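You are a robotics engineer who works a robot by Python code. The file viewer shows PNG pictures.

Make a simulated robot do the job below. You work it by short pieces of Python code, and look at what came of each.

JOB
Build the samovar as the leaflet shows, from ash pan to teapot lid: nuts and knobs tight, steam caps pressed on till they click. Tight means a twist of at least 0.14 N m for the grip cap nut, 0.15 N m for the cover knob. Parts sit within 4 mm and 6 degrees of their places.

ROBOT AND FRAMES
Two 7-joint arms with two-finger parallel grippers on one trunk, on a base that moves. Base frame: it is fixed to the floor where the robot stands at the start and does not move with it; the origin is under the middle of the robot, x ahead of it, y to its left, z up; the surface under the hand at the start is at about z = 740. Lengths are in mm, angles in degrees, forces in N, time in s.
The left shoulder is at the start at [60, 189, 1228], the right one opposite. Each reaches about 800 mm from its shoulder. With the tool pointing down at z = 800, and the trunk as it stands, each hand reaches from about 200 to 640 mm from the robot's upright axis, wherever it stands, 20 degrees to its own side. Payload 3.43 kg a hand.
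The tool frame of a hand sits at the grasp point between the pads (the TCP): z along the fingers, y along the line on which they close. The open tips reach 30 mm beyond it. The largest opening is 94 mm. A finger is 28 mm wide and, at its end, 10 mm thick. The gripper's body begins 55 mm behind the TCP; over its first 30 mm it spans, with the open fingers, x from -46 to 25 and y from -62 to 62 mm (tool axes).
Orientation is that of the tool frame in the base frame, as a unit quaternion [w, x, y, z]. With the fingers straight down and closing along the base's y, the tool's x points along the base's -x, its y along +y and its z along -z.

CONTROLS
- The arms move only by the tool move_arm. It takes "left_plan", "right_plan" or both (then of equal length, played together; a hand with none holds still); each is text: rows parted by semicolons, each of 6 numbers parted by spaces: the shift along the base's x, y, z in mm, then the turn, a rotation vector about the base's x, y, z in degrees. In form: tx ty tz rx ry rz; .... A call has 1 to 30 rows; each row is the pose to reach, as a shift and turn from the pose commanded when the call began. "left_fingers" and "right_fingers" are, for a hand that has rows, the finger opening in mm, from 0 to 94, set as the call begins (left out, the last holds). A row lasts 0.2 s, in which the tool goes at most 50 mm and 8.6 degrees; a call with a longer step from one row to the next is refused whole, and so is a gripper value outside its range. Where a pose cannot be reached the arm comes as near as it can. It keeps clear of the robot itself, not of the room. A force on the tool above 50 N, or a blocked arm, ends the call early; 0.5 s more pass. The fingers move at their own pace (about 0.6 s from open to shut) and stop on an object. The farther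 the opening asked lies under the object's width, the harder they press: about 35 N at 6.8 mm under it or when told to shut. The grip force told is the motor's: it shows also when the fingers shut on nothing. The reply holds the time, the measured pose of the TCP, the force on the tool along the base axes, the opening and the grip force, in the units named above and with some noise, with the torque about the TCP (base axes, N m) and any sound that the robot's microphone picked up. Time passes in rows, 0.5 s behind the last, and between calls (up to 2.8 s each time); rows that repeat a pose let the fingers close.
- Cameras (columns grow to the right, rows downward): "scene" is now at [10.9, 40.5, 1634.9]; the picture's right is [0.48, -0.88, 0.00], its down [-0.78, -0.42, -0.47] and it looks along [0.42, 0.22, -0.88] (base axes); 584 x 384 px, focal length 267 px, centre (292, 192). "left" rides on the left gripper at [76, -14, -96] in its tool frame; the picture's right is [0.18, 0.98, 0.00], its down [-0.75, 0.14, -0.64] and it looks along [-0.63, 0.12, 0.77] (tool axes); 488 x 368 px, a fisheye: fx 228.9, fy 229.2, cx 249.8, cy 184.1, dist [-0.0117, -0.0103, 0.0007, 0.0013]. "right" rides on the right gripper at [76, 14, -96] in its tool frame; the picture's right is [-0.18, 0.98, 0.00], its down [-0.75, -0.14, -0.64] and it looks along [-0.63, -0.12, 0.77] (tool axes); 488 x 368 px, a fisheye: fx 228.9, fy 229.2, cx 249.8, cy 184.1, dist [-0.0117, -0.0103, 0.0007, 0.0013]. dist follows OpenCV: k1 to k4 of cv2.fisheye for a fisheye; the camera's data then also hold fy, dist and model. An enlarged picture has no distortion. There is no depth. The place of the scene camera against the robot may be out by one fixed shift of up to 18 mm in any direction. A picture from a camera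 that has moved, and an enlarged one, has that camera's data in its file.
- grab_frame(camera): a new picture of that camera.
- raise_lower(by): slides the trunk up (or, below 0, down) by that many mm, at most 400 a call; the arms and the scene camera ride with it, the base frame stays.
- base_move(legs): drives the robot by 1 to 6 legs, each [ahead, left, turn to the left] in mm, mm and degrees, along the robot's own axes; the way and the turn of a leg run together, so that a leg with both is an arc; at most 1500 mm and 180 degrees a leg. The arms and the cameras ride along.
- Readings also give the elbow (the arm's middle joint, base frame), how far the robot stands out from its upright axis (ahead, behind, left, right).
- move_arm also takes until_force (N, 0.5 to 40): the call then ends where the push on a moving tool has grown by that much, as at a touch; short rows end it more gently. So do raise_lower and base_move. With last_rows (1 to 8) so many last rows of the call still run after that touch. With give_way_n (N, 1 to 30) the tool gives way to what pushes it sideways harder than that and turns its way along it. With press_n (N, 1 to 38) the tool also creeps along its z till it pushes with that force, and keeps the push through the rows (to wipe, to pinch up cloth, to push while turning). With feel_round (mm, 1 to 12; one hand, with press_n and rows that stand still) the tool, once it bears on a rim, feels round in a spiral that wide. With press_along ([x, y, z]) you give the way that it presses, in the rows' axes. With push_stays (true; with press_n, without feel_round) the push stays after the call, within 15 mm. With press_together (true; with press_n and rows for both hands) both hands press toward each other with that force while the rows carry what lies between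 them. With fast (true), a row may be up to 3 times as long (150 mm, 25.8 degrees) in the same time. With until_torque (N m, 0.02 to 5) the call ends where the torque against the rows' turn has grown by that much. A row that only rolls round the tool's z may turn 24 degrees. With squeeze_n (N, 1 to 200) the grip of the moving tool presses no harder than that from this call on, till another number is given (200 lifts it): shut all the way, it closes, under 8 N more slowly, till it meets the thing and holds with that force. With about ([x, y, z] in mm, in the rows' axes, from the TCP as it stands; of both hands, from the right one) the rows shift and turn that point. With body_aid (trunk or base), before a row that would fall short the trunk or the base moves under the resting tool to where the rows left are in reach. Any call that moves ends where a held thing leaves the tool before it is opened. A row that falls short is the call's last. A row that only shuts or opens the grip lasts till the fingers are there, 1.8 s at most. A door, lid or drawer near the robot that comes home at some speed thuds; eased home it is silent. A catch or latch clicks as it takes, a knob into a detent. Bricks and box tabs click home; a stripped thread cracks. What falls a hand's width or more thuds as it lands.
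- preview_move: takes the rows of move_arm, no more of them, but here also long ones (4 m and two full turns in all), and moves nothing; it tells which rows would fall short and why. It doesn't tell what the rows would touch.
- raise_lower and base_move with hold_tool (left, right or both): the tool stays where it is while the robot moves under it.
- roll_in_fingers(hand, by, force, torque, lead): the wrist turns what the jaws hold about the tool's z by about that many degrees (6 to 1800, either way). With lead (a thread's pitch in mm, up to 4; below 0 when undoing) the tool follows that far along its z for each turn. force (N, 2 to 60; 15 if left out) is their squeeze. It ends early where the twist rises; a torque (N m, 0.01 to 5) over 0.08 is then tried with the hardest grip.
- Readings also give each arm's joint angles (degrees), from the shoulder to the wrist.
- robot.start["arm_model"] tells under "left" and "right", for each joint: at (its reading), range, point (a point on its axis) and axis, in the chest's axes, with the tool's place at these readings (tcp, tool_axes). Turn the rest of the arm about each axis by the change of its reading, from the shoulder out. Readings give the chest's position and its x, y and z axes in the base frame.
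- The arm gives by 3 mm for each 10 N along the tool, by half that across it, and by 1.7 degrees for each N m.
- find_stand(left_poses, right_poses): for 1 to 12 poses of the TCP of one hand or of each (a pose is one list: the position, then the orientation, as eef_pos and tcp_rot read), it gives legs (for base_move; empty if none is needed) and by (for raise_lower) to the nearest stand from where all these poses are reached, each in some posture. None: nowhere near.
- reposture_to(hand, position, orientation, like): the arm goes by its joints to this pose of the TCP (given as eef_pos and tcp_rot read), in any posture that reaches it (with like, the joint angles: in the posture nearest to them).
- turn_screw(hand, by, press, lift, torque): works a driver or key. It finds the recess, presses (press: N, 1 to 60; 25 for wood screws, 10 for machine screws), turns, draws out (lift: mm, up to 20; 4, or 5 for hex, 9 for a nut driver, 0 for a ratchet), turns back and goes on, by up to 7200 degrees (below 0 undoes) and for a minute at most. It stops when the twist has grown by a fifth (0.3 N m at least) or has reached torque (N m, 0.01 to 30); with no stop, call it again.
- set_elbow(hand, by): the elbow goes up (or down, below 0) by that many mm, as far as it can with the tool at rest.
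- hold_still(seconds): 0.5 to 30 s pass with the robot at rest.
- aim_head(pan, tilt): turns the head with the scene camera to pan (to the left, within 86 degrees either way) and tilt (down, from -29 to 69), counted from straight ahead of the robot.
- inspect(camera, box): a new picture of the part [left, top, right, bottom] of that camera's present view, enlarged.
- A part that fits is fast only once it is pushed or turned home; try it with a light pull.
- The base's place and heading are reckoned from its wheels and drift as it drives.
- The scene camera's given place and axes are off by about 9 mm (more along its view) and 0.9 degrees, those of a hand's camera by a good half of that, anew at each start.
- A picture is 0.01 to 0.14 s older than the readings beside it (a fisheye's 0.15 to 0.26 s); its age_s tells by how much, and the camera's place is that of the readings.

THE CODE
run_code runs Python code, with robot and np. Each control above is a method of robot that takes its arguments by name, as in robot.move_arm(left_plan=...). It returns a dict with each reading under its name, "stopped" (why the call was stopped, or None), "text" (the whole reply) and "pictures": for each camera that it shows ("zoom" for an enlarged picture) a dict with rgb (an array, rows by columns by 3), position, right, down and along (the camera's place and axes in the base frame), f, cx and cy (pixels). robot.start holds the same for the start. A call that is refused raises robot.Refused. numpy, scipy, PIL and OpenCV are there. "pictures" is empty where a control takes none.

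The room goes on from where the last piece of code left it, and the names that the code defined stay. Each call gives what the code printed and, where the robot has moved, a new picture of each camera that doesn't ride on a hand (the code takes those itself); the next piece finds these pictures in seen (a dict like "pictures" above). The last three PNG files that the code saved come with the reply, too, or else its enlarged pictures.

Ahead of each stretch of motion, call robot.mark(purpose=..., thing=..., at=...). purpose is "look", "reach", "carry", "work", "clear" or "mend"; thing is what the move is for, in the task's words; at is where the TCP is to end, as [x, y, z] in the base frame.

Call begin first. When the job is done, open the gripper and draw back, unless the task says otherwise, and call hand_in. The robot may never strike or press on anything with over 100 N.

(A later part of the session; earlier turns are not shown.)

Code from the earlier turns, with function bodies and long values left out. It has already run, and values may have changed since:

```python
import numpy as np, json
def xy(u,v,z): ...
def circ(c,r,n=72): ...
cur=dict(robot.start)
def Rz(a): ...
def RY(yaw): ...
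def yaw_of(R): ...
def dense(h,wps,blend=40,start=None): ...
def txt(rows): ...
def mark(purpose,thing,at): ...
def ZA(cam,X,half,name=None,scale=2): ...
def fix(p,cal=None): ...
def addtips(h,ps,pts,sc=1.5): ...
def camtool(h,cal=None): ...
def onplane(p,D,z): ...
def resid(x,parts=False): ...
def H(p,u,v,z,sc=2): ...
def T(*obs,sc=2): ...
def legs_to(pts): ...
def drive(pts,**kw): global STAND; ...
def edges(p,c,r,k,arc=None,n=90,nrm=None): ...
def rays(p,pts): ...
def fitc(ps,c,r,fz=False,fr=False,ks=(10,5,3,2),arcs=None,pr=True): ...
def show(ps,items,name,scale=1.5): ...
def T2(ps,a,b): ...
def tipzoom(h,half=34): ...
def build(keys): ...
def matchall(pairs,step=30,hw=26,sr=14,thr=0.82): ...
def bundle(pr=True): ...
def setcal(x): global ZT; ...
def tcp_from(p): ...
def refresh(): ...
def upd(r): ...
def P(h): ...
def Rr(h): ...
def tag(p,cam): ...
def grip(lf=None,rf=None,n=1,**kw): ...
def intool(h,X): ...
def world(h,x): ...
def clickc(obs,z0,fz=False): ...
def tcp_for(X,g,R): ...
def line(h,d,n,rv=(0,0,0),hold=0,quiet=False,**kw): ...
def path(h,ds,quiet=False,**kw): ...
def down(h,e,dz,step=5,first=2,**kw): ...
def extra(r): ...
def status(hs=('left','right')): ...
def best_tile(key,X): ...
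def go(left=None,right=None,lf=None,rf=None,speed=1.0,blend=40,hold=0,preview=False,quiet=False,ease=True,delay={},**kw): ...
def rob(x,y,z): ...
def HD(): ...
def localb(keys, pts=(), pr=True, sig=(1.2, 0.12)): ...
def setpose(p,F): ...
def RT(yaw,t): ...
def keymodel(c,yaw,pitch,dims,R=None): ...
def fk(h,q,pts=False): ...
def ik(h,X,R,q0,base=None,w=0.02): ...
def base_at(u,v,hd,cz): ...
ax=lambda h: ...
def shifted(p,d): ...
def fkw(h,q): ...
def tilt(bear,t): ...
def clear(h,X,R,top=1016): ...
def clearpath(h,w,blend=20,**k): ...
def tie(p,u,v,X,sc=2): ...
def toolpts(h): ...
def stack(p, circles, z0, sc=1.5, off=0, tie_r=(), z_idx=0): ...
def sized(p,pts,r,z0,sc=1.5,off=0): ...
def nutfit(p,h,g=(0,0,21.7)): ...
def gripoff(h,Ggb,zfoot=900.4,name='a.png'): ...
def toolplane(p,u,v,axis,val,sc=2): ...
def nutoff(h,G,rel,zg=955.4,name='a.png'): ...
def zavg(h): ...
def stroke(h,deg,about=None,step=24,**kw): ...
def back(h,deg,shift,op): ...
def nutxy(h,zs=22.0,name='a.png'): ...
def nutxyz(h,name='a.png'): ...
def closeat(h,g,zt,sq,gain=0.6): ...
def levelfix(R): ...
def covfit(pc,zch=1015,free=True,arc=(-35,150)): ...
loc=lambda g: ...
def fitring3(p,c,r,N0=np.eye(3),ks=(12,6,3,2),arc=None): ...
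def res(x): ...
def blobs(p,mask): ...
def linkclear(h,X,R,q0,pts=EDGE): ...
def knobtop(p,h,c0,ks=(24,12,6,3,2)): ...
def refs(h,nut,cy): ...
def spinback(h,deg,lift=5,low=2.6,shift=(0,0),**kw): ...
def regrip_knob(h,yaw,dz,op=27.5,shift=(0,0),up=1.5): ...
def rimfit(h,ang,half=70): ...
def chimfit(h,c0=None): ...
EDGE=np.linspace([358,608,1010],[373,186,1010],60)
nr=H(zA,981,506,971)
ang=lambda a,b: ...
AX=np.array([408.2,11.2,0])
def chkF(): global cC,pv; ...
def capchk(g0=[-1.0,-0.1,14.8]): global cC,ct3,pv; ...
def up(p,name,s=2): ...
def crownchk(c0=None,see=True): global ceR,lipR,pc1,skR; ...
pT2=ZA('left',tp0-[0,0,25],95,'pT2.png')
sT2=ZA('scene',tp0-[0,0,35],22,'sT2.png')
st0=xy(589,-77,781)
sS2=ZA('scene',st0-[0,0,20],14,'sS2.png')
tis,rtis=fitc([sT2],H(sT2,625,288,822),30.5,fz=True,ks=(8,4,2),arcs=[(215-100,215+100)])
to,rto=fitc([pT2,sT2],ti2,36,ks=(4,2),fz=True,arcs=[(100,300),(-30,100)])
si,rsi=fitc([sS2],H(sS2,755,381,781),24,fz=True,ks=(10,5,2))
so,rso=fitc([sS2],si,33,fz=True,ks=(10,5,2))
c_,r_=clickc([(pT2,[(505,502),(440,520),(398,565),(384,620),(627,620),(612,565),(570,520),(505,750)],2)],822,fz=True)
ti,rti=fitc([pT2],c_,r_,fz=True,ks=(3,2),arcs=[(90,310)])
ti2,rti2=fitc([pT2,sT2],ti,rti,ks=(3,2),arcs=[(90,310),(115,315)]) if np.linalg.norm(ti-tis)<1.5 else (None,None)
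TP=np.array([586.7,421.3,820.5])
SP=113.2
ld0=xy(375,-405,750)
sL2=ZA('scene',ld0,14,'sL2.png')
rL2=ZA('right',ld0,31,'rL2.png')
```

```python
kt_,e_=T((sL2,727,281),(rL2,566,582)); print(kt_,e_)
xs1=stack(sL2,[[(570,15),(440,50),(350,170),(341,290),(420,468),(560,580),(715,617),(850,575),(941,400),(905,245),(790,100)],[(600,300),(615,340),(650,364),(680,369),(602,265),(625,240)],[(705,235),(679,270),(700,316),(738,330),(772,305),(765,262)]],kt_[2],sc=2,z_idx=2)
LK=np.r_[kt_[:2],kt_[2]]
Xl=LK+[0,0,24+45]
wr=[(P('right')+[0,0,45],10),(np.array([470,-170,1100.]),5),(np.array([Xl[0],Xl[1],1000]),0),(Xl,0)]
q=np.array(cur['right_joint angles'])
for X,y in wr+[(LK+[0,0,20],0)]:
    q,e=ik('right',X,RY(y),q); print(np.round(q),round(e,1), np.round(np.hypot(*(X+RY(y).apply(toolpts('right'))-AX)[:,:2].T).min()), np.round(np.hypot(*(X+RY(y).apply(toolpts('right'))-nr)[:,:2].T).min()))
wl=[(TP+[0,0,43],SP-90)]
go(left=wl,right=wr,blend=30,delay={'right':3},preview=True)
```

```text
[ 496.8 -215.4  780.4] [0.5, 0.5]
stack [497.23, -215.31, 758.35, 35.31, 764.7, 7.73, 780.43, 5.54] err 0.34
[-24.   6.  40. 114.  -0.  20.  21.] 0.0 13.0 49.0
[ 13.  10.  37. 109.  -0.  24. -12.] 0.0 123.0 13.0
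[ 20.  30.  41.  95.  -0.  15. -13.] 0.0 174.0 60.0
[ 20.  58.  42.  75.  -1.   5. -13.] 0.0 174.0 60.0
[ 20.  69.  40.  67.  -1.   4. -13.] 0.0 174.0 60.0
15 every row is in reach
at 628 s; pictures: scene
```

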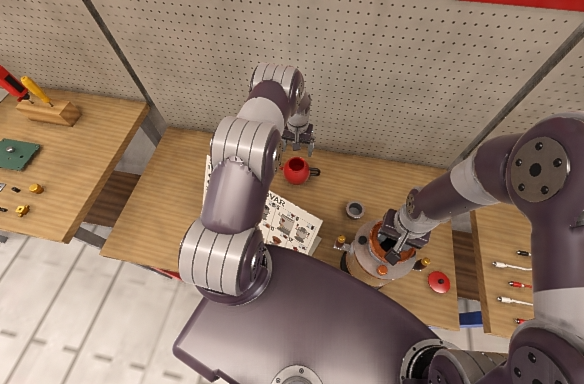

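```python
mark('reach','teapot',wl[0][0])
r=go(left=wl,right=wr,blend=30,delay={'right':3},lf=20,rf=30,speed=0.9,squeeze_n=200)
pT3=ZA('left',TP-[0,0,10],125)
c_,r_=fitc([pT3],TP,30.65,fz=True,fr=True,ks=(6,3,2),arcs=[(130,270)])
c_,r_=fitc([pT3],c_,30.65,fz=False,fr=True,ks=(3,2),arcs=[(100,300)])
show([pT3],[circ(c_,30.65,60),circ(c_,36.1,60)],'o.png',2); print(intool('left',c_))
rL3=ZA('right',LK-[0,0,10],70,'rL3.png')
zc3=ZA('scene',AX+[0,0,1015],40,'zc3.png')
```

```text
left [591.2 420.4 862.1] eef [592.6 420.2 863.4] uv [705.6 168.3 862.1] yaw 23.0 z [-0.002, 0.002, -1.0] F [-0.4, -0.6, -0.1] T [0.04, -0.02, -0.01] open 20.7 g 0.1 j [15, 82, 15, 48, 0, 36, 3] elz 1270.4
right [ 494.9 -213.8  849.6] eef [ 493.8 -214.3  850.3] uv [ 378.8 -383.7  849.6] yaw 0.1 z [-0.001, 0.005, -1.0] F [-0.3, 0.7, -0.4] T [0.01, -0.03, -0.02] open 30.1 g 0.1 j [20, 56, 44, 75, 4, 4, -19] elz 1323.3
t 632.4 base [85.1, 50.1, 6.1] chest z 1298.1
circle [586.33, 419.85, 820.5] r 30.65 n 90 inl 1.00 med 0.01
circle [586.4, 420.07, 819.85] r 30.65 n 90 inl 0.96 med 0.04
[ 4.5  1.5 42.2]
at 632 s; pictures: scene, o.png, rL3.png, zc3.png
```

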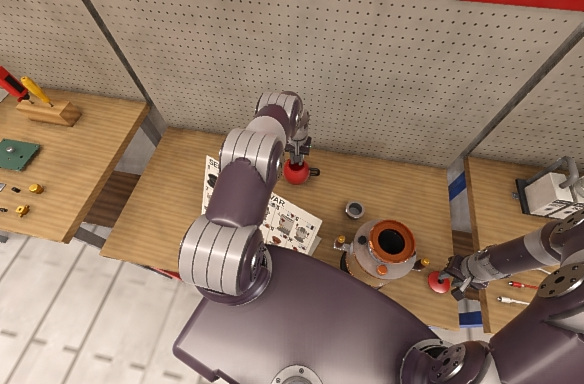

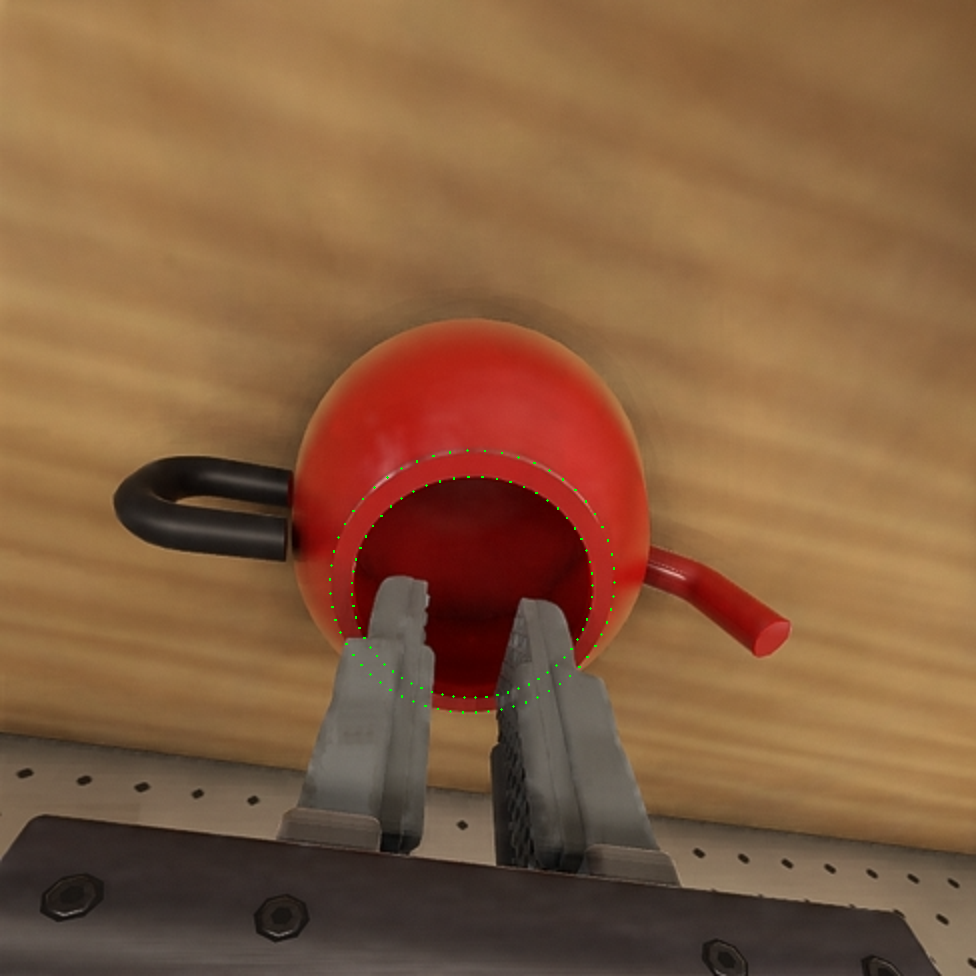

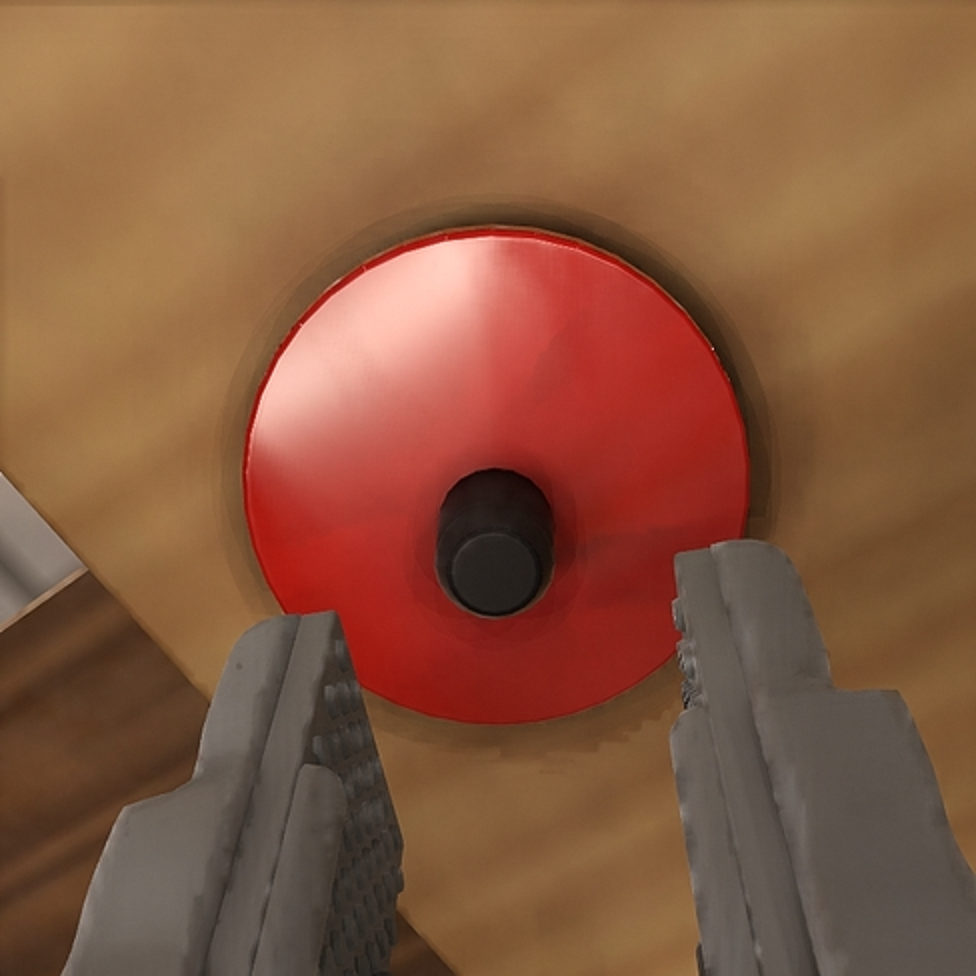

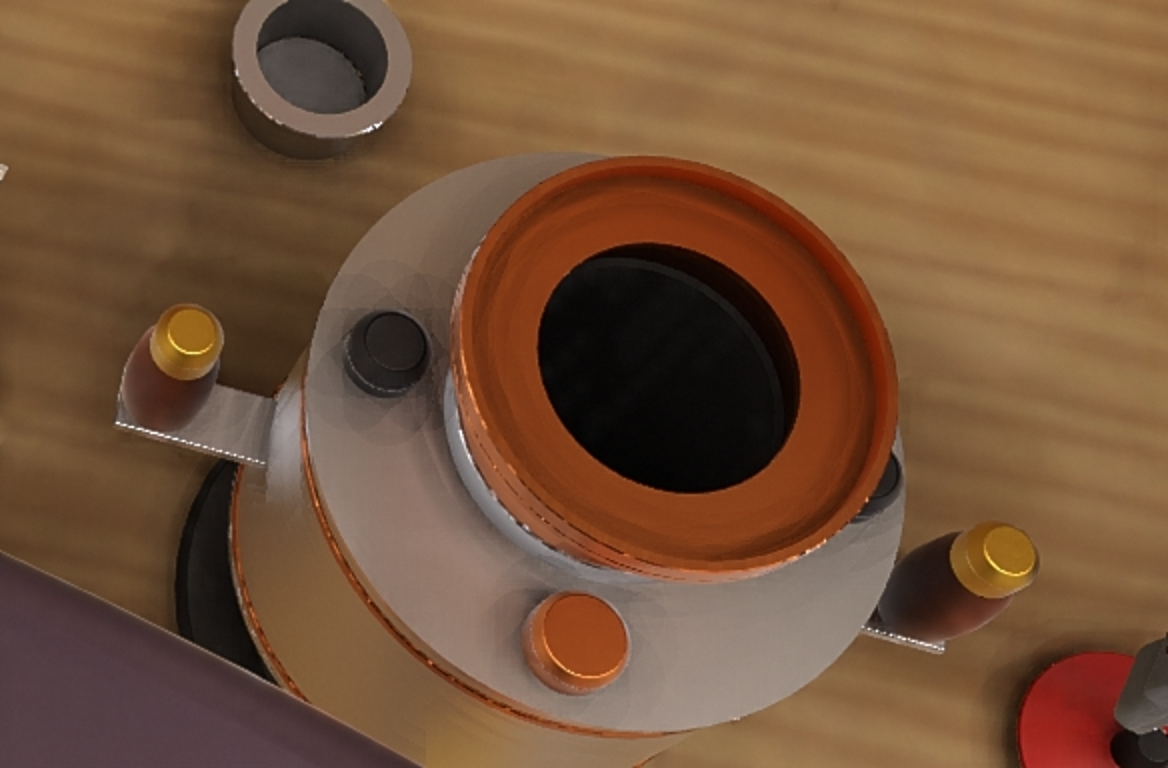

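```python
print(T((sL2,727,281),(rL3,492,572)), T((rL2,566,582),(rL3,492,572)))
lr,rlr=fitc([rL3,sL2],[497.2,-215.3,758],35.3,ks=(10,5,3,2),arcs=[(-130,130),(-100,80)])
lk,rlk=fitc([rL3,sL2],T((sL2,727,281),(rL3,492,572))[0],5.6,ks=(4,3,2))
xs2=stack(rL3,[[(250,470),(272,360),(350,275),(490,235),(620,265),(715,360),(748,470),(600,705),(500,724),(400,705)],[(440,505),(460,478),(495,468),(530,478),(550,505)],[(452,570),(465,543),(492,533),(522,545),(533,572),(520,602),(492,613),(464,601)]],lk[2],sc=2,z_idx=2)
show([rL3],[circ(lr,rlr,90),circ(lk,rlk,30)],'o.png',2)
```

```text
(array([ 502.5, -219.4,  768.9]), [0.2, 0.2]) (array([ 499.3, -218.8,  775.1]), [0.6, 0.6])
circle [498.42, -216.25, 755.18] r 35.80 n 146 inl 0.90 med 0.06
circle [502.44, -219.08, 769.87] r 5.60 n 147 inl 0.88 med 0.09
stack [502.6, -219.1, 747.81, 36.0, 754.07, 8.2, 769.87, 5.47] err 0.82
at 632 s; pictures: o.png
```

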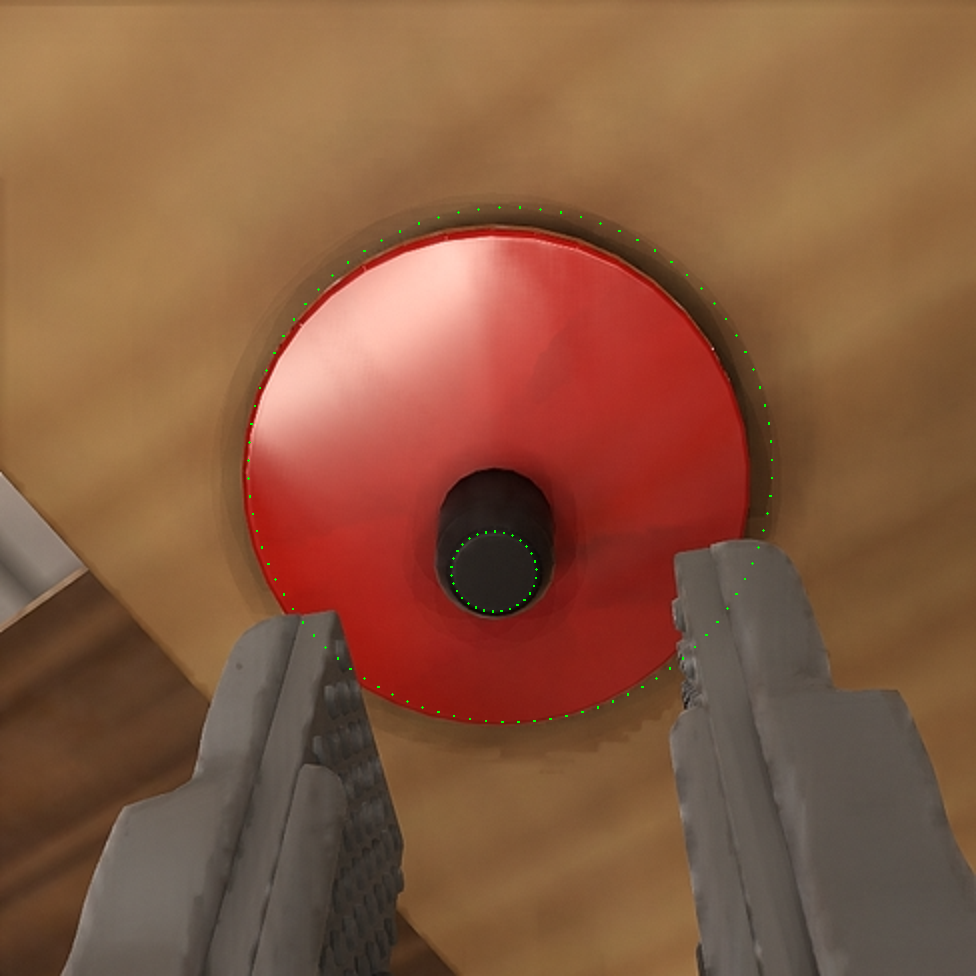

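```python
TP=c_.copy(); LK=np.array([502.5,-219.1,769.9])
mark('reach','teapot',TP+[0,0,13])
r=go(left=[TP+[0,0,38],TP+[0,0,13]],right=[LK+[0,0,42]],blend=8,speed=0.2,until_force=6)
pT3=ZA('left',TP-[0,0,10],140)
c_,r_=fitc([pT3],TP,30.65,fz=True,fr=True,ks=(10,6,3,2),arcs=[(150,250)])
c_,r_=fitc([pT3],c_,30.65,fz=False,fr=True,ks=(3,2),arcs=[(130,275)])
show([pT3],[circ(c_,30.65,60),circ(c_,36.1,60)],'o.png',2); print(intool('left',c_))
rL4=ZA('right',LK-[0,0,10],80)
lk,rlk=fitc([rL4],LK,5.5,fz=True,fr=True,ks=(14,8,4,2))
lr,rlr=fitc([rL4],np.r_[lk[:2],747.8],36,fz=True,fr=True,ks=(8,4,2),arcs=[(100,260)])
show([rL4],[circ(lr,rlr,90),circ(lk,rlk,30)],'o2.png',2)
```

```text
left [581.3 418.7 833.5] eef [582.4 419.9 833.3] uv [695.8 170.5 833.5] yaw 22.9 z [-0.002, 0.004, -1.0] F [1.2, -0.5, -0.9] T [-0.03, -0.05, 0.0] open 20.7 g 0.0 j [15, 86, 15, 45, 0, 34, 2] elz 1246.2
right [ 504.  -221.6  812.5] eef [ 503.4 -220.3  813.9] uv [ 384.3 -394.2  812.5] yaw 0.1 z [-0.002, 0.006, -1.0] F [0.0, -0.3, 0.3] T [-0.02, 0.0, 0.0] open 30.1 g 0.1 j [21, 66, 41, 67, 3, 6, -18] elz 1283.4
t 635.1 base [85.1, 50.1, 6.1] chest z 1298.1
circle [585.92, 419.26, 819.85] r 30.65 n 90 inl 1.00 med 0.01
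circle [586.03, 419.34, 819.5] r 30.65 n 88 inl 0.98 med 0.01
[-4.6 -1.4 14. ]
circle [501.53, -221.08, 769.9] r 5.50 n 82 inl 0.91 med 0.15
circle [501.38, -220.8, 747.8] r 36.00 n 88 inl 0.97 med 0.06
at 635 s; pictures: scene, o.png, o2.png
```

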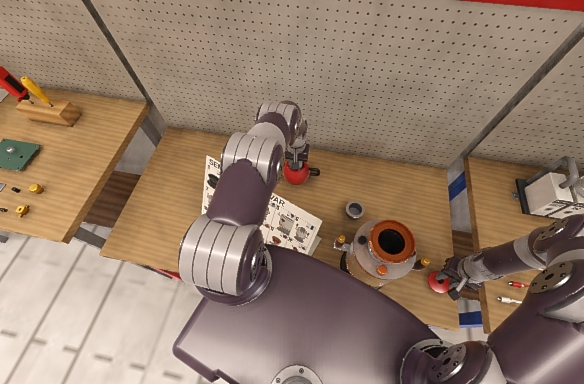

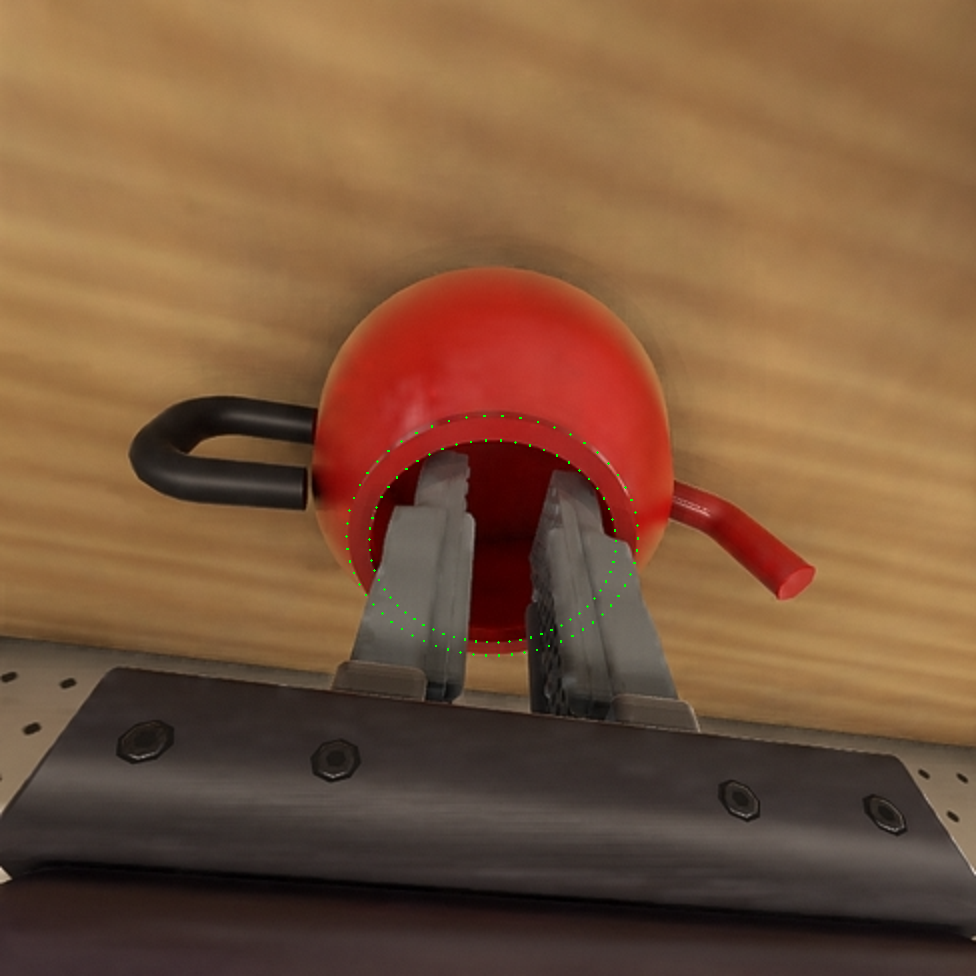

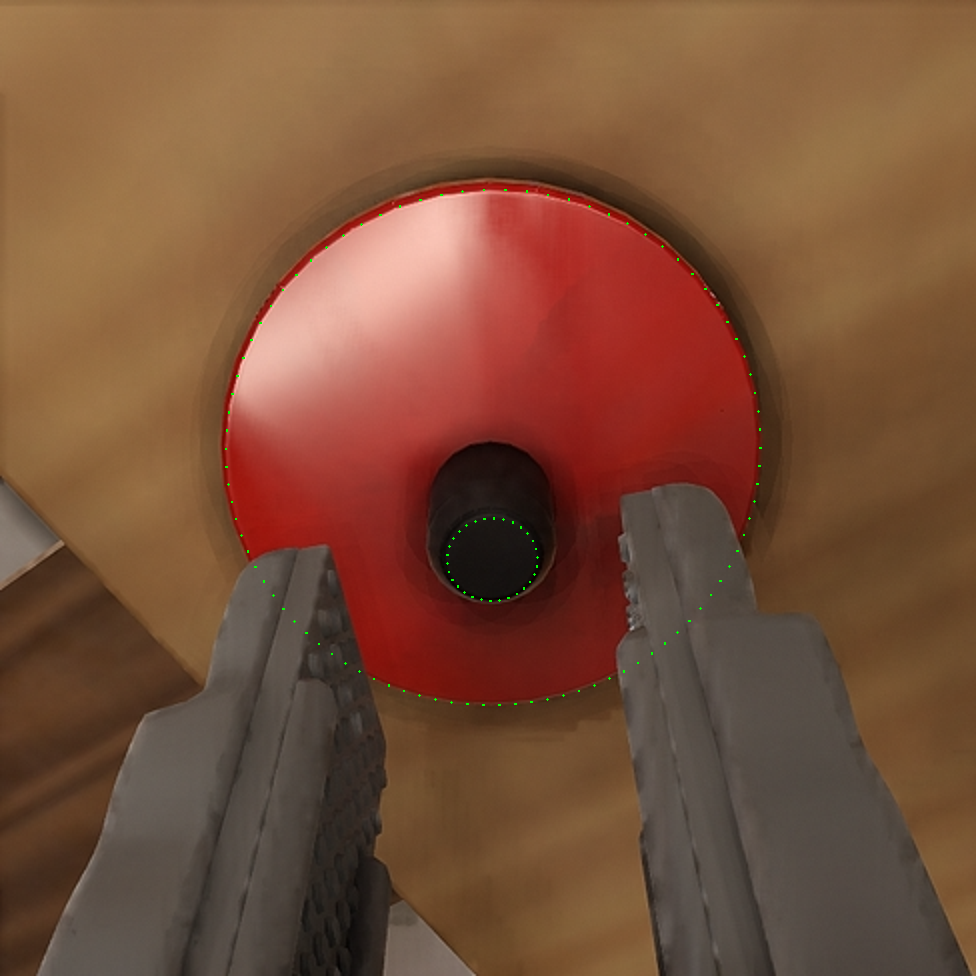

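```python
TP=c_.copy(); LK=np.array([501.45,-220.95,769.9])
def teachk(c0):
    global pT3
    pT3=ZA('left',c0-[0,0,10],140); cy=yaw_of(Rr('left'))+180
    c_,r_=fitc([pT3],c0,30.65,fz=True,fr=True,ks=(10,6,3,2),arcs=[(cy-45,cy+45)],pr=False)
    c_,r_=fitc([pT3],c_,30.65,fz=False,fr=True,ks=(3,2),arcs=[(cy-55,cy+55)])
    print('mouth in tool',intool('left',c_)); return c_
eL=(TP-P('left'))[:2]*0.8; eR=(LK-P('right'))[:2]*0.8
rowsL=[np.r_[eL*min(1,(i+1)/2),-0.8*min(1,(i+1)/2),0,0,0] for i in range(5)]
rowsR=[np.r_[eR*min(1,(i+1)/2),-24.5*(i+1)/5,0,0,0] for i in range(5)]
mark('reach','teapot lid',LK+[0,0,18])
r=upd(robot.move_arm(left_plan=txt(rowsL),right_plan=txt(rowsR),until_force=5)); extra(r); status(('left','right'))
c_=teachk(TP)
show([pT3],[circ(c_,30.65,60),circ(c_,36.1,60)],'o.png',2)
rL4=ZA('right',LK-[0,0,10],80)
lk,rlk=fitc([rL4],LK,5.5,fz=True,fr=True,ks=(14,8,4,2))
lr,rlr=fitc([rL4],np.r_[lk[:2],747.8],36,fz=True,fr=True,ks=(8,4,2),arcs=[(110,250)])
lr,rlr=fitc([rL4],lr,36,fz=False,fr=True,ks=(3,2),arcs=[(90,270)])
print(intool('right',lk),intool('right',lr))
show([rL4],[circ(lr,rlr,90),circ(lk,rlk,30)],'o2.png',2)
```

```text
left [585.5 421.1 831.3] eef [585.8 420.7 832.3] uv [700.6 171.1 831.3] yaw 22.9 z [-0.0, 0.003, -1.0] F [-0.4, 0.5, 0.5] T [0.03, -0.01, -0.01] open 20.7 g 0.0 j [15, 88, 14, 44, 0, 35, 2] elz 1241.2
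right [ 502.8 -219.5  787.8] eef [ 502.8 -220.1  787.5] uv [ 384.  -391.9  787.8] yaw 0.1 z [-0.004, 0.006, -1.0] F [0.7, -0.3, -0.2] T [0.0, 0.01, -0.01] open 30.1 g 0.1 j [21, 71, 40, 63, 4, 6, -19] elz 1259.8
t 636.5 base [85.1, 50.1, 6.1] chest z 1298.1
circle [586.65, 420.6, 819.54] r 30.65 n 90 inl 1.00 med 0.00
mouth in tool [-0.9 -0.9 11.8]
circle [500.85, -219.68, 769.9] r 5.50 n 84 inl 1.00 med 0.12
circle [501.15, -219.37, 747.8] r 36.00 n 89 inl 1.00 med 0.04
circle [501.11, -219.47, 748.12] r 36.00 n 90 inl 1.00 med 0.06
[ 1.9 -0.3 17.9] [ 1.6 -0.2 39.7]
at 636 s; pictures: scene, o.png, o2.png
```

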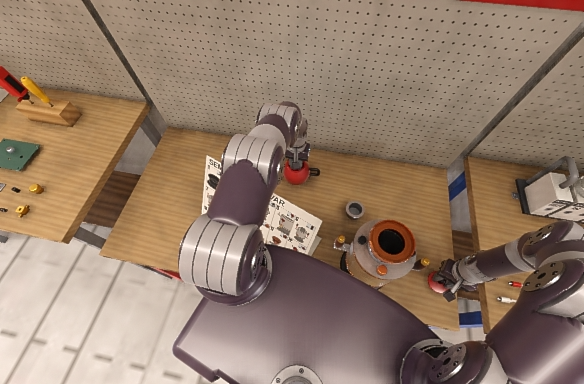

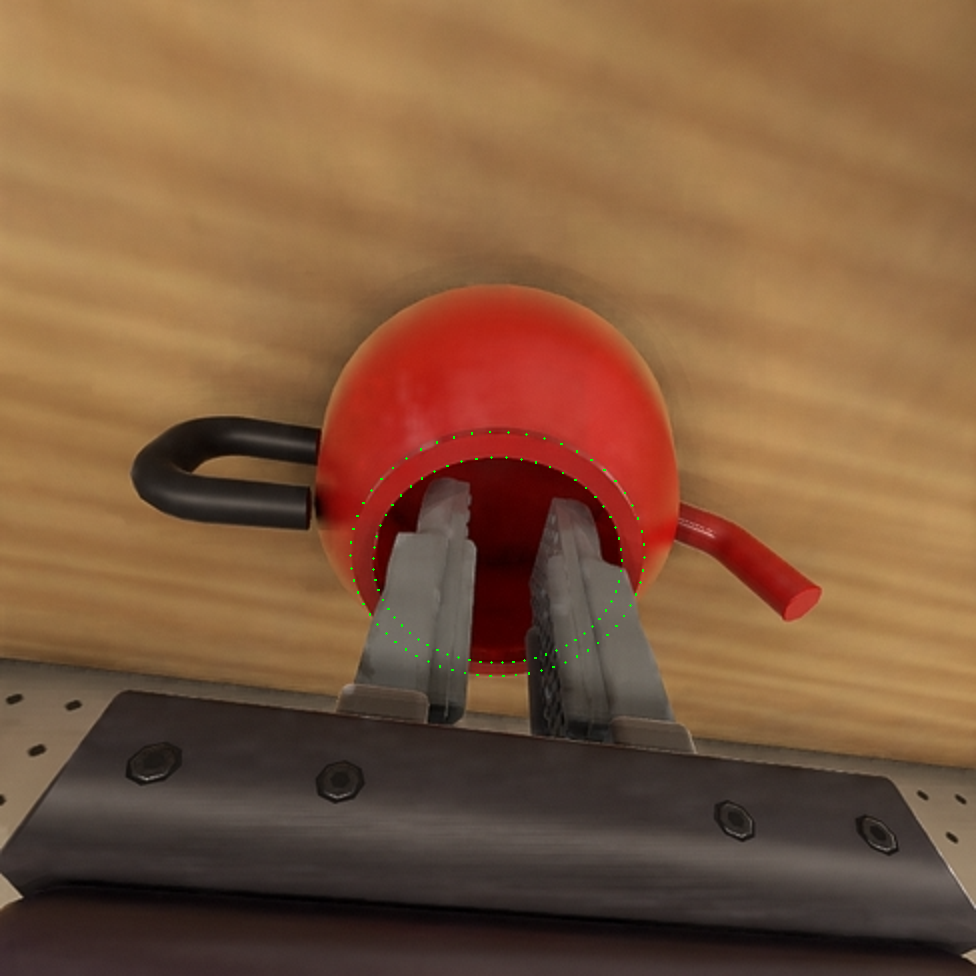

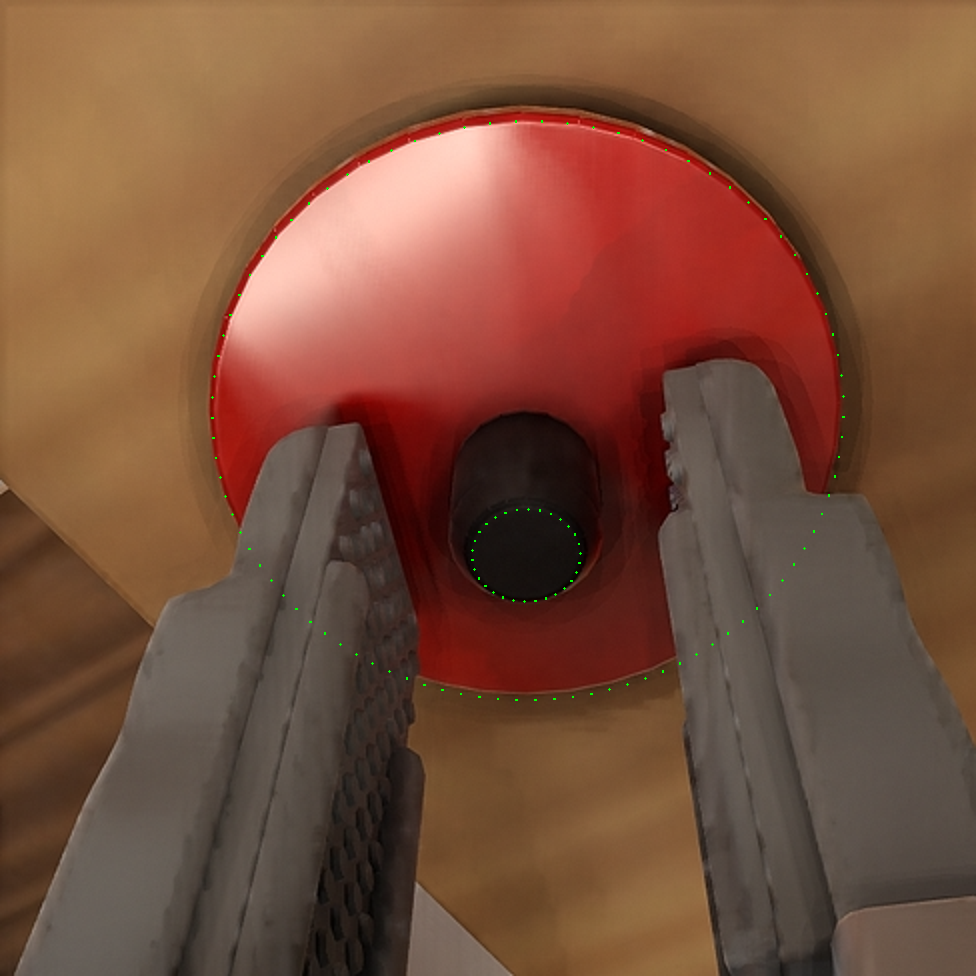

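```python
def onx(p,u,v,h,x=14):
    O,d=rays(p,[(u/2,v/2)]); Ot=intool(h,O); dt=Rr(h).inv().apply(d[0]); return (Ot+dt*(x-Ot[0])/dt[0]).round(1)
for nm_,uvp_ in dict(tip=(462,481),tipo=(430,488),step_in=(418,533),step_out=(398,533),tip2=(552,500),step2_in=(603,563),step2_out=(622,569)).items(): print(nm_,onx(pT3,*uvp_,'left'))
for nm_,uvp_ in dict(tip=(358,424),step_in=(230,578),step_out=(168,602),tip2=(665,372),step2_in=(807,492),step2_out=(862,497)).items(): print(nm_,onx(rL4,*uvp_,'right'))
```

```text
tip [ 14.  -13.   29.6]
tipo [ 14.  -20.5  22.8]
step_in [ 14.  -20.9   1.5]
step_out [ 14.  -24.9   0.2]
tip2 [14.  10.5 27.8]
step2_in [14.  20.   1.4]
step2_out [14.  24.2  0.2]
tip [ 14.  -15.9  29. ]
step_in [ 14.  -24.6   2.3]
step_out [ 14.  -29.7  -0.1]
tip2 [14.  16.  29.3]
step2_in [14.  25.4  2.1]
step2_out [14.  29.4  0.1]
at 636 s; pictures: none, as the robot has not moved
```

```python
mark('reach','teapot',P('left'))
r=grip(lf=45,rf=10.5)
c_=teachk(c_)
show([pT3],[circ(c_,30.65,60),circ(c_,36.1,60)],'o.png',2)
rL4=ZA('right',LK-[0,0,10],80)
lk,rlk=fitc([rL4],lk,5.5,fz=True,fr=True,ks=(10,4,2))
lr,rlr=fitc([rL4],np.r_[lk[:2],747.8],36,fz=True,fr=True,ks=(8,4,2),arcs=[(110,250)])
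print(intool('right',lk),intool('right',lr))
show([rL4],[circ(lr,rlr,90),circ(lk,rlk,30)],'o2.png',2)
```

```text
left [585.7 421.2 830.8] eef [585.5 421.  832.2] uv [700.8 171.1 830.8] yaw 23.5 z [-0.004, 0.006, -1.0] F [-0.3, -1.7, -0.5] T [0.05, 0.05, 0.01] open 40.5 g 0.1 j [15, 88, 14, 43, -1, 35, 3] elz 1239.1
right [ 502.6 -219.8  788. ] eef [ 502.6 -220.4  787.7] uv [ 383.7 -392.   788. ] yaw 0.1 z [-0.005, 0.006, -1.0] F [-0.7, 0.0, -0.1] T [0.02, -0.01, -0.02] open 14.8 g 20.7 j [21, 71, 40, 63, 3, 6, -18] elz 1259.9
t 641.6 base [85.1, 50.1, 6.1] chest z 1298.1
circle [586.64, 421.57, 819.26] r 30.65 n 90 inl 1.00 med 0.02
mouth in tool [-1.1 -0.1 11.5]
circle [502.6, -220.48, 769.9] r 5.50 n 68 inl 0.99 med 0.15
circle [501.95, -219.72, 747.8] r 36.00 n 90 inl 1.00 med 0.05
[-0.1 -0.8 18.1] [ 0.4 -0.2 40.2]
at 642 s; pictures: scene, o.png, o2.png
```

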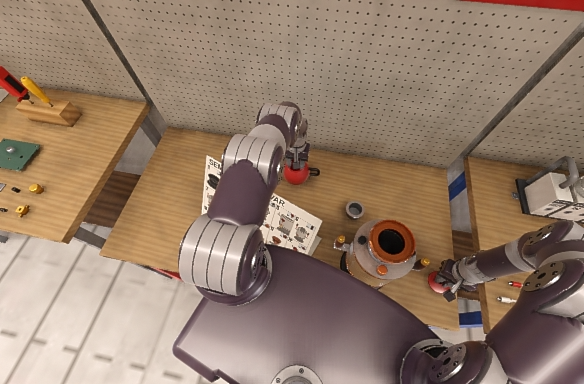

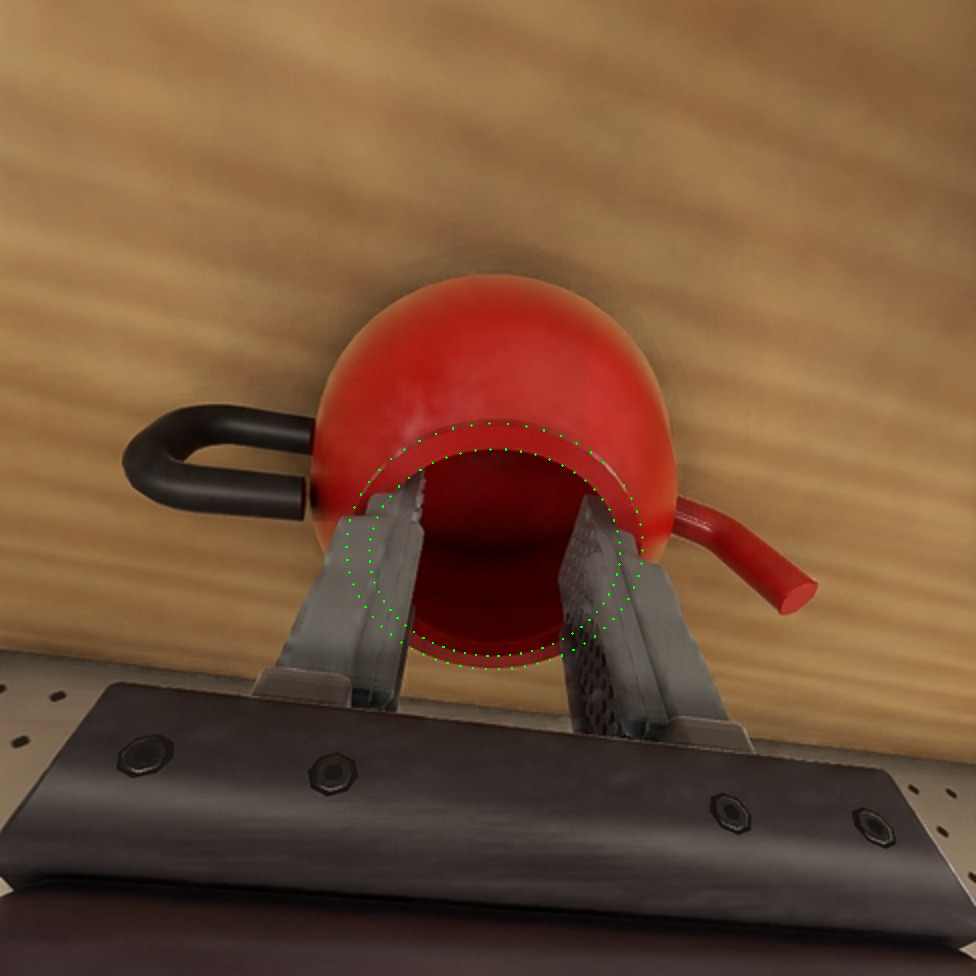

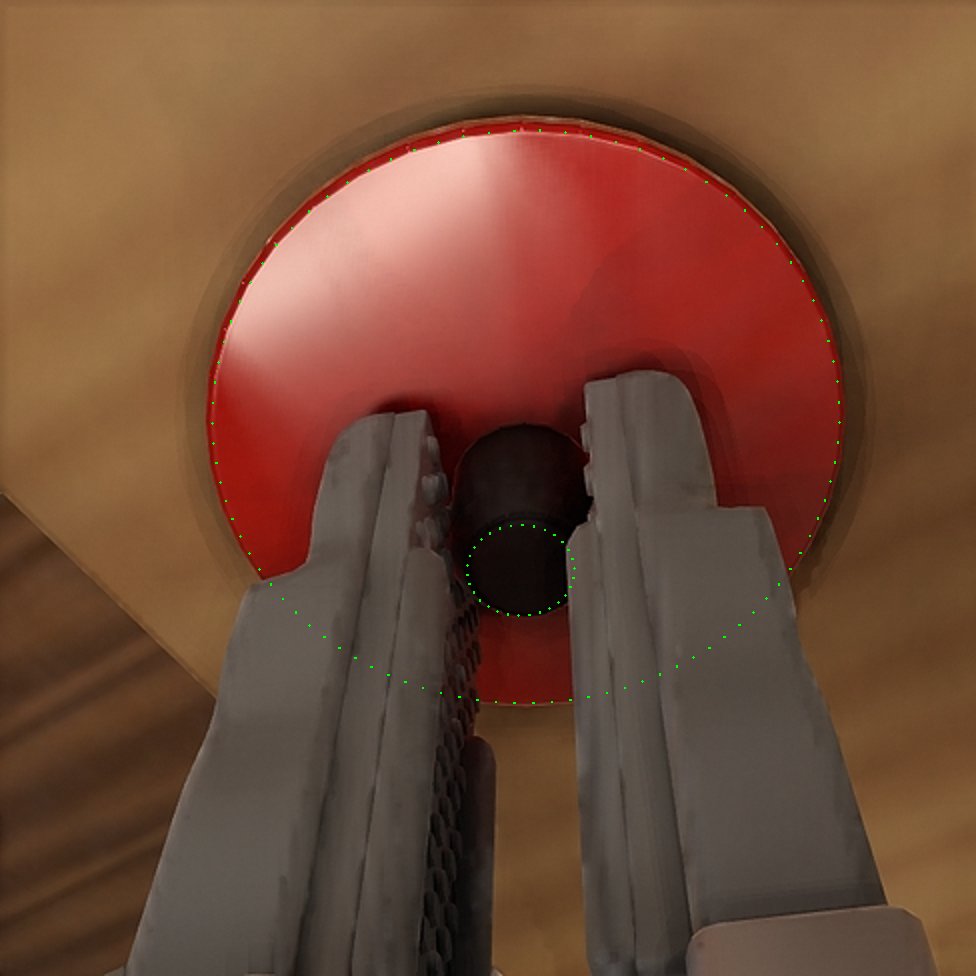

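```python
R_pT=Rr('left'); G_tp=intool('left',c_); R_pL=Rr('right'); G_ld=intool('right',lr); pT4=pT3; cT4=c_.copy()
print('spout tip',T((pT2,826,672),(pT4,798,597)))
for z in (815,818): print(H(pT4,798,597,z),H(pT2,826,672,z))
he=H(pT4,123,462,792.7-1.2); hr=H(pT4,304,497,801.4-1.2); print(he,hr,ang(c_,he),ang(c_,hr))
mark('carry','teapot',tcp_for(AX+[0,0,1039+79],G_tp,R_pT))
r=line('left',[0,0,15],3,hold=2,left_fingers=48.5)
print(r.get('left_mean force'))
c_=teachk(world('left',G_tp))
show([pT3],[circ(c_,30.65,60),circ(c_,36.1,60)],'o.png',2)
sT3=ZA('scene',TP-[0,0,30],22,'sT3.png')
```

```text
spout tip (array([552.7, 503.8, 808.8]), [0.1, 0.1])
[551.3 497.1 815. ] [551.9 500.3 815. ]
[550.6 493.8 818. ] [551.5 498.6 818. ]
[629.4 330.8 791.5] [606.8 374.8 800.2] 115.22907851131157 113.273609001918
left [584.5 422.7 846.6] eef [585.4 421.3 847.7] uv [700.3 172.9 846.6] yaw 23.5 z [-0.0, -0.002, -1.0] F [0.1, 0.1, -3.1] T [0.0, 0.02, 0.03] open 41.4 g 0.1 j [15, 84, 15, 46, 0, 34, 2] elz 1257.2
t 642.7 base [85.1, 50.1, 6.1] chest z 1298.1
[-0.4, 0.01, -1.91]
circle [585.66, 423.18, 834.89] r 30.65 n 90 inl 1.00 med 0.01
mouth in tool [-1.2  0.  11.7]
at 644 s; pictures: scene, o.png, sT3.png
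```

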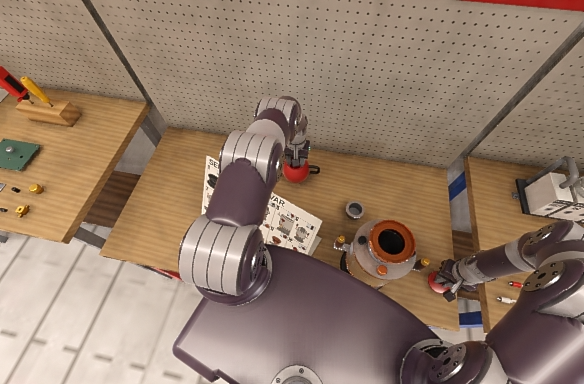

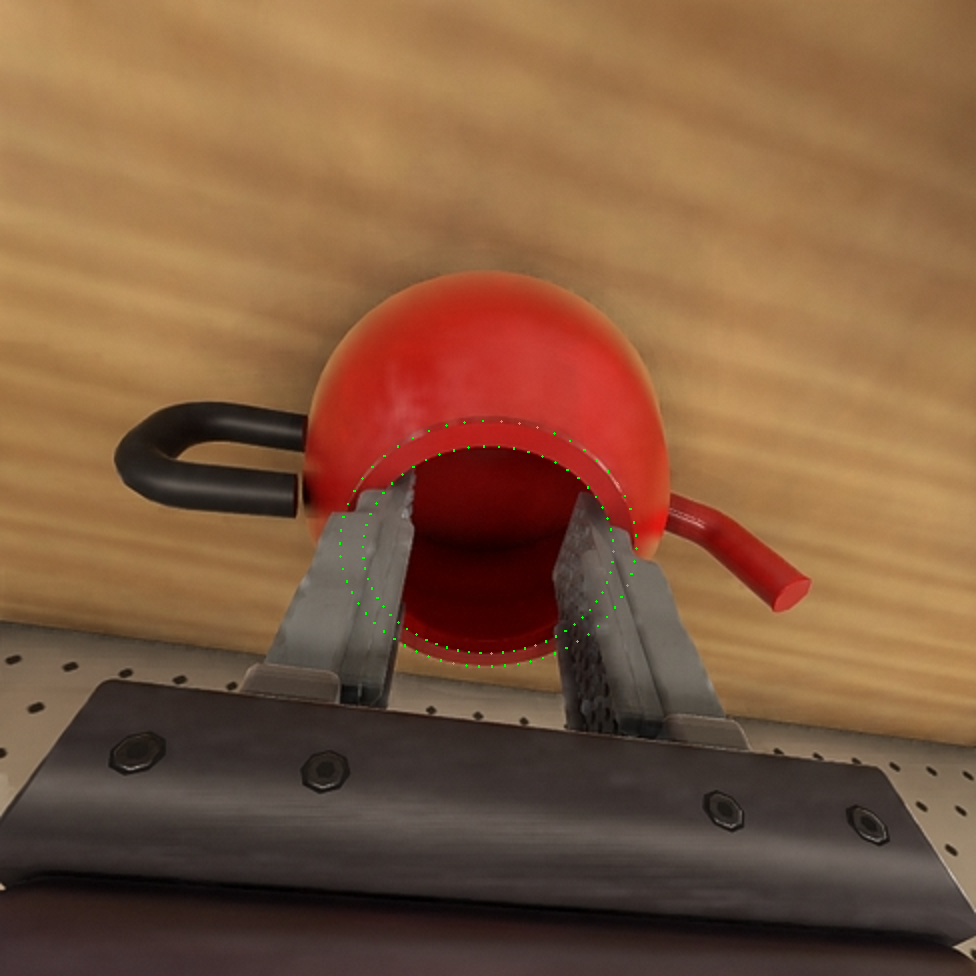

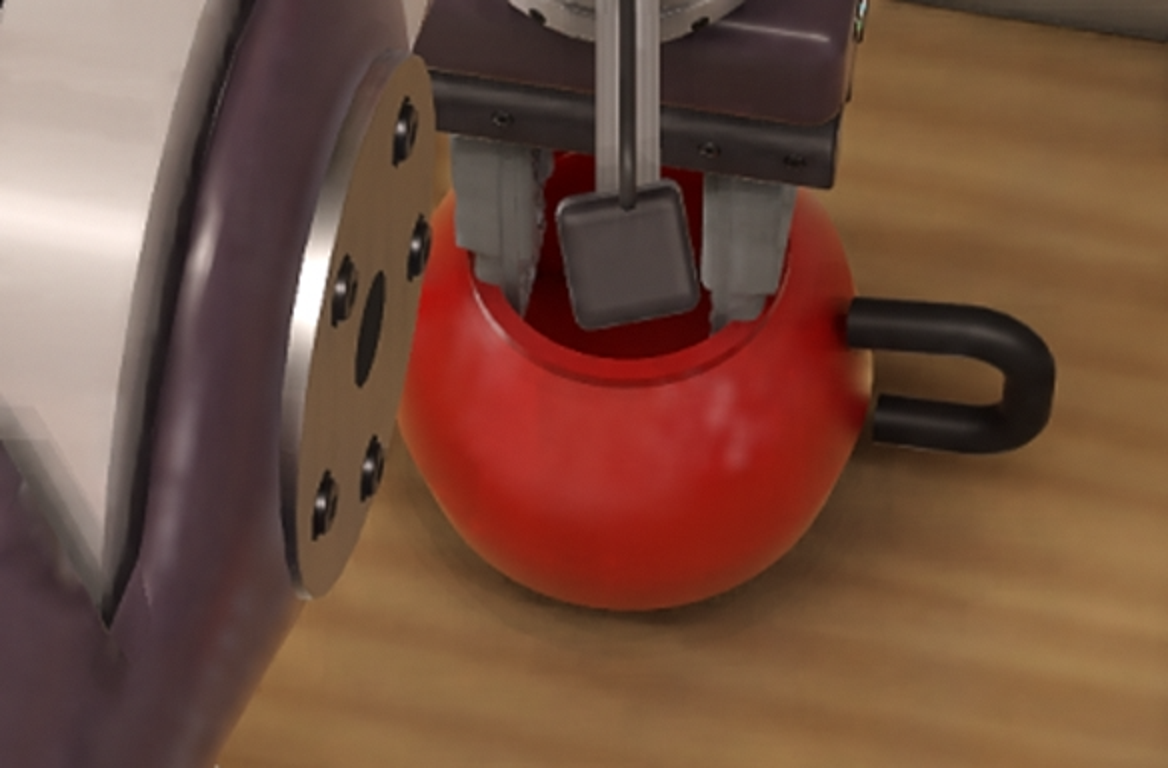

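```python
G_tp=intool('left',c_)
Rt_=Rz(-3.4)*R_pT
Xt=tcp_for(AX+[-0.8,-0.8,1068+79],G_tp,Rt_); print(Xt)
wl=[(np.array([583,418,1010.]),R_pT),(np.array([535,290,1170.]),Rt_),(Xt+[15,35,12],Rt_),(Xt,Rt_)]
Rl_=Rz(6)*R_pL
wr=[(P('right')+[0,0,240],R_pL),(np.array([495,-215,1150.]),Rl_)]
q=np.array(cur['left_joint angles'])
for X,R_ in wl:
    o=linkclear('left',X,R_,q); q=np.array(o[0],float); print(o)
d=dense('left',wl,40)
pot=np.vstack([np.array([0,0,50])+circ([0,0,0],55,24),np.array([0,0,91])+circ([0,0,0],45,24),[[0,98,40],[0,-98,40],[0,-98,75],[0,95,20]]])
print(min(np.linalg.norm((d[0][i]+d[1][i].apply(pot))[:,None]-EDGE[None],axis=2).min() for i in range(0,600,10)))
go(left=wl,right=wr,blend=40,speed=0.7,preview=True)
```

```text
[ 406.3    9.9 1158.7]
([15, 56, 17, 67, -1, 40, 3], np.float64(0.0), 'link', 254, 'tool', 143, [[398, 346, 1401], [584, 417, 1215]])
([0, 24, 17, 93, 0, 46, 14], np.float64(0.0), 'link', 310, 'tool', 192, [[320, 264, 1539], [536, 289, 1375]])
([-40, 14, 21, 105, 0, 40, 54], np.float64(0.0), 'link', 310, 'tool', 173, [[257, 153, 1562], [422, 43, 1376]])
([-46, 17, 22, 103, 0, 39, 60], np.float64(0.0), 'link', 310, 'tool', 184, [[256, 133, 1554], [407, 8, 1364]])
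90.44440154743882
22 every row is in reach
at 646 s; pictures: scene
```

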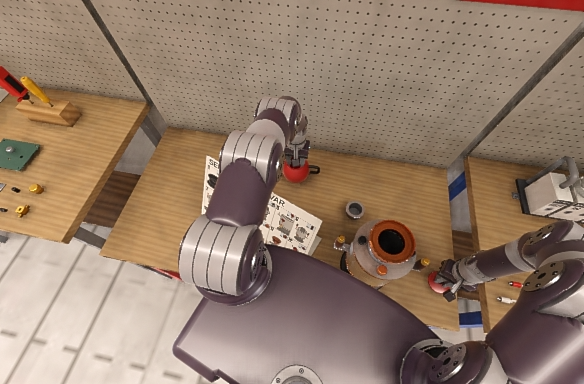

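```python
mark('carry','teapot',Xt)
r=go(left=wl,right=wr,blend=40,speed=0.7)
pT5=ZA('left',world('left',[0,0,70]),140,'pT5.png')
rT5=ZA('right',AX+[0,0,1060],75,'rT5.png')
sT5=ZA('scene',AX+[0,0,1060],45,'sT5.png')
```

```text
left [ 406.8    6.  1160.4] eef [ 406.8    4.2 1162.1] uv [ 379.5 -146.8 1160.4] yaw 20.1 z [-0.005, 0.011, -1.0] F [0.4, -0.1, -2.3] T [0.03, -0.01, 0.01] open 41.9 g 0.0 j [-46, 15, 25, 100, 0, 41, 61] elz 1550.4
right [ 495.6 -215.1 1149.6] eef [ 496.  -216.  1150.1] uv [ 379.  -385.1 1149.6] yaw 6.0 z [0.002, 0.003, -1.0] F [-0.6, -0.6, -0.6] T [0.02, -0.02, 0.0] open 14.7 g 20.5 j [20, 9, 32, 104, 0, 36, -20] elz 1555.4
t 650.8 base [85.1, 50.1, 6.1] chest z 1299.3
at 652 s; pictures: scene, pT5.png, rT5.png, sT5.png
```

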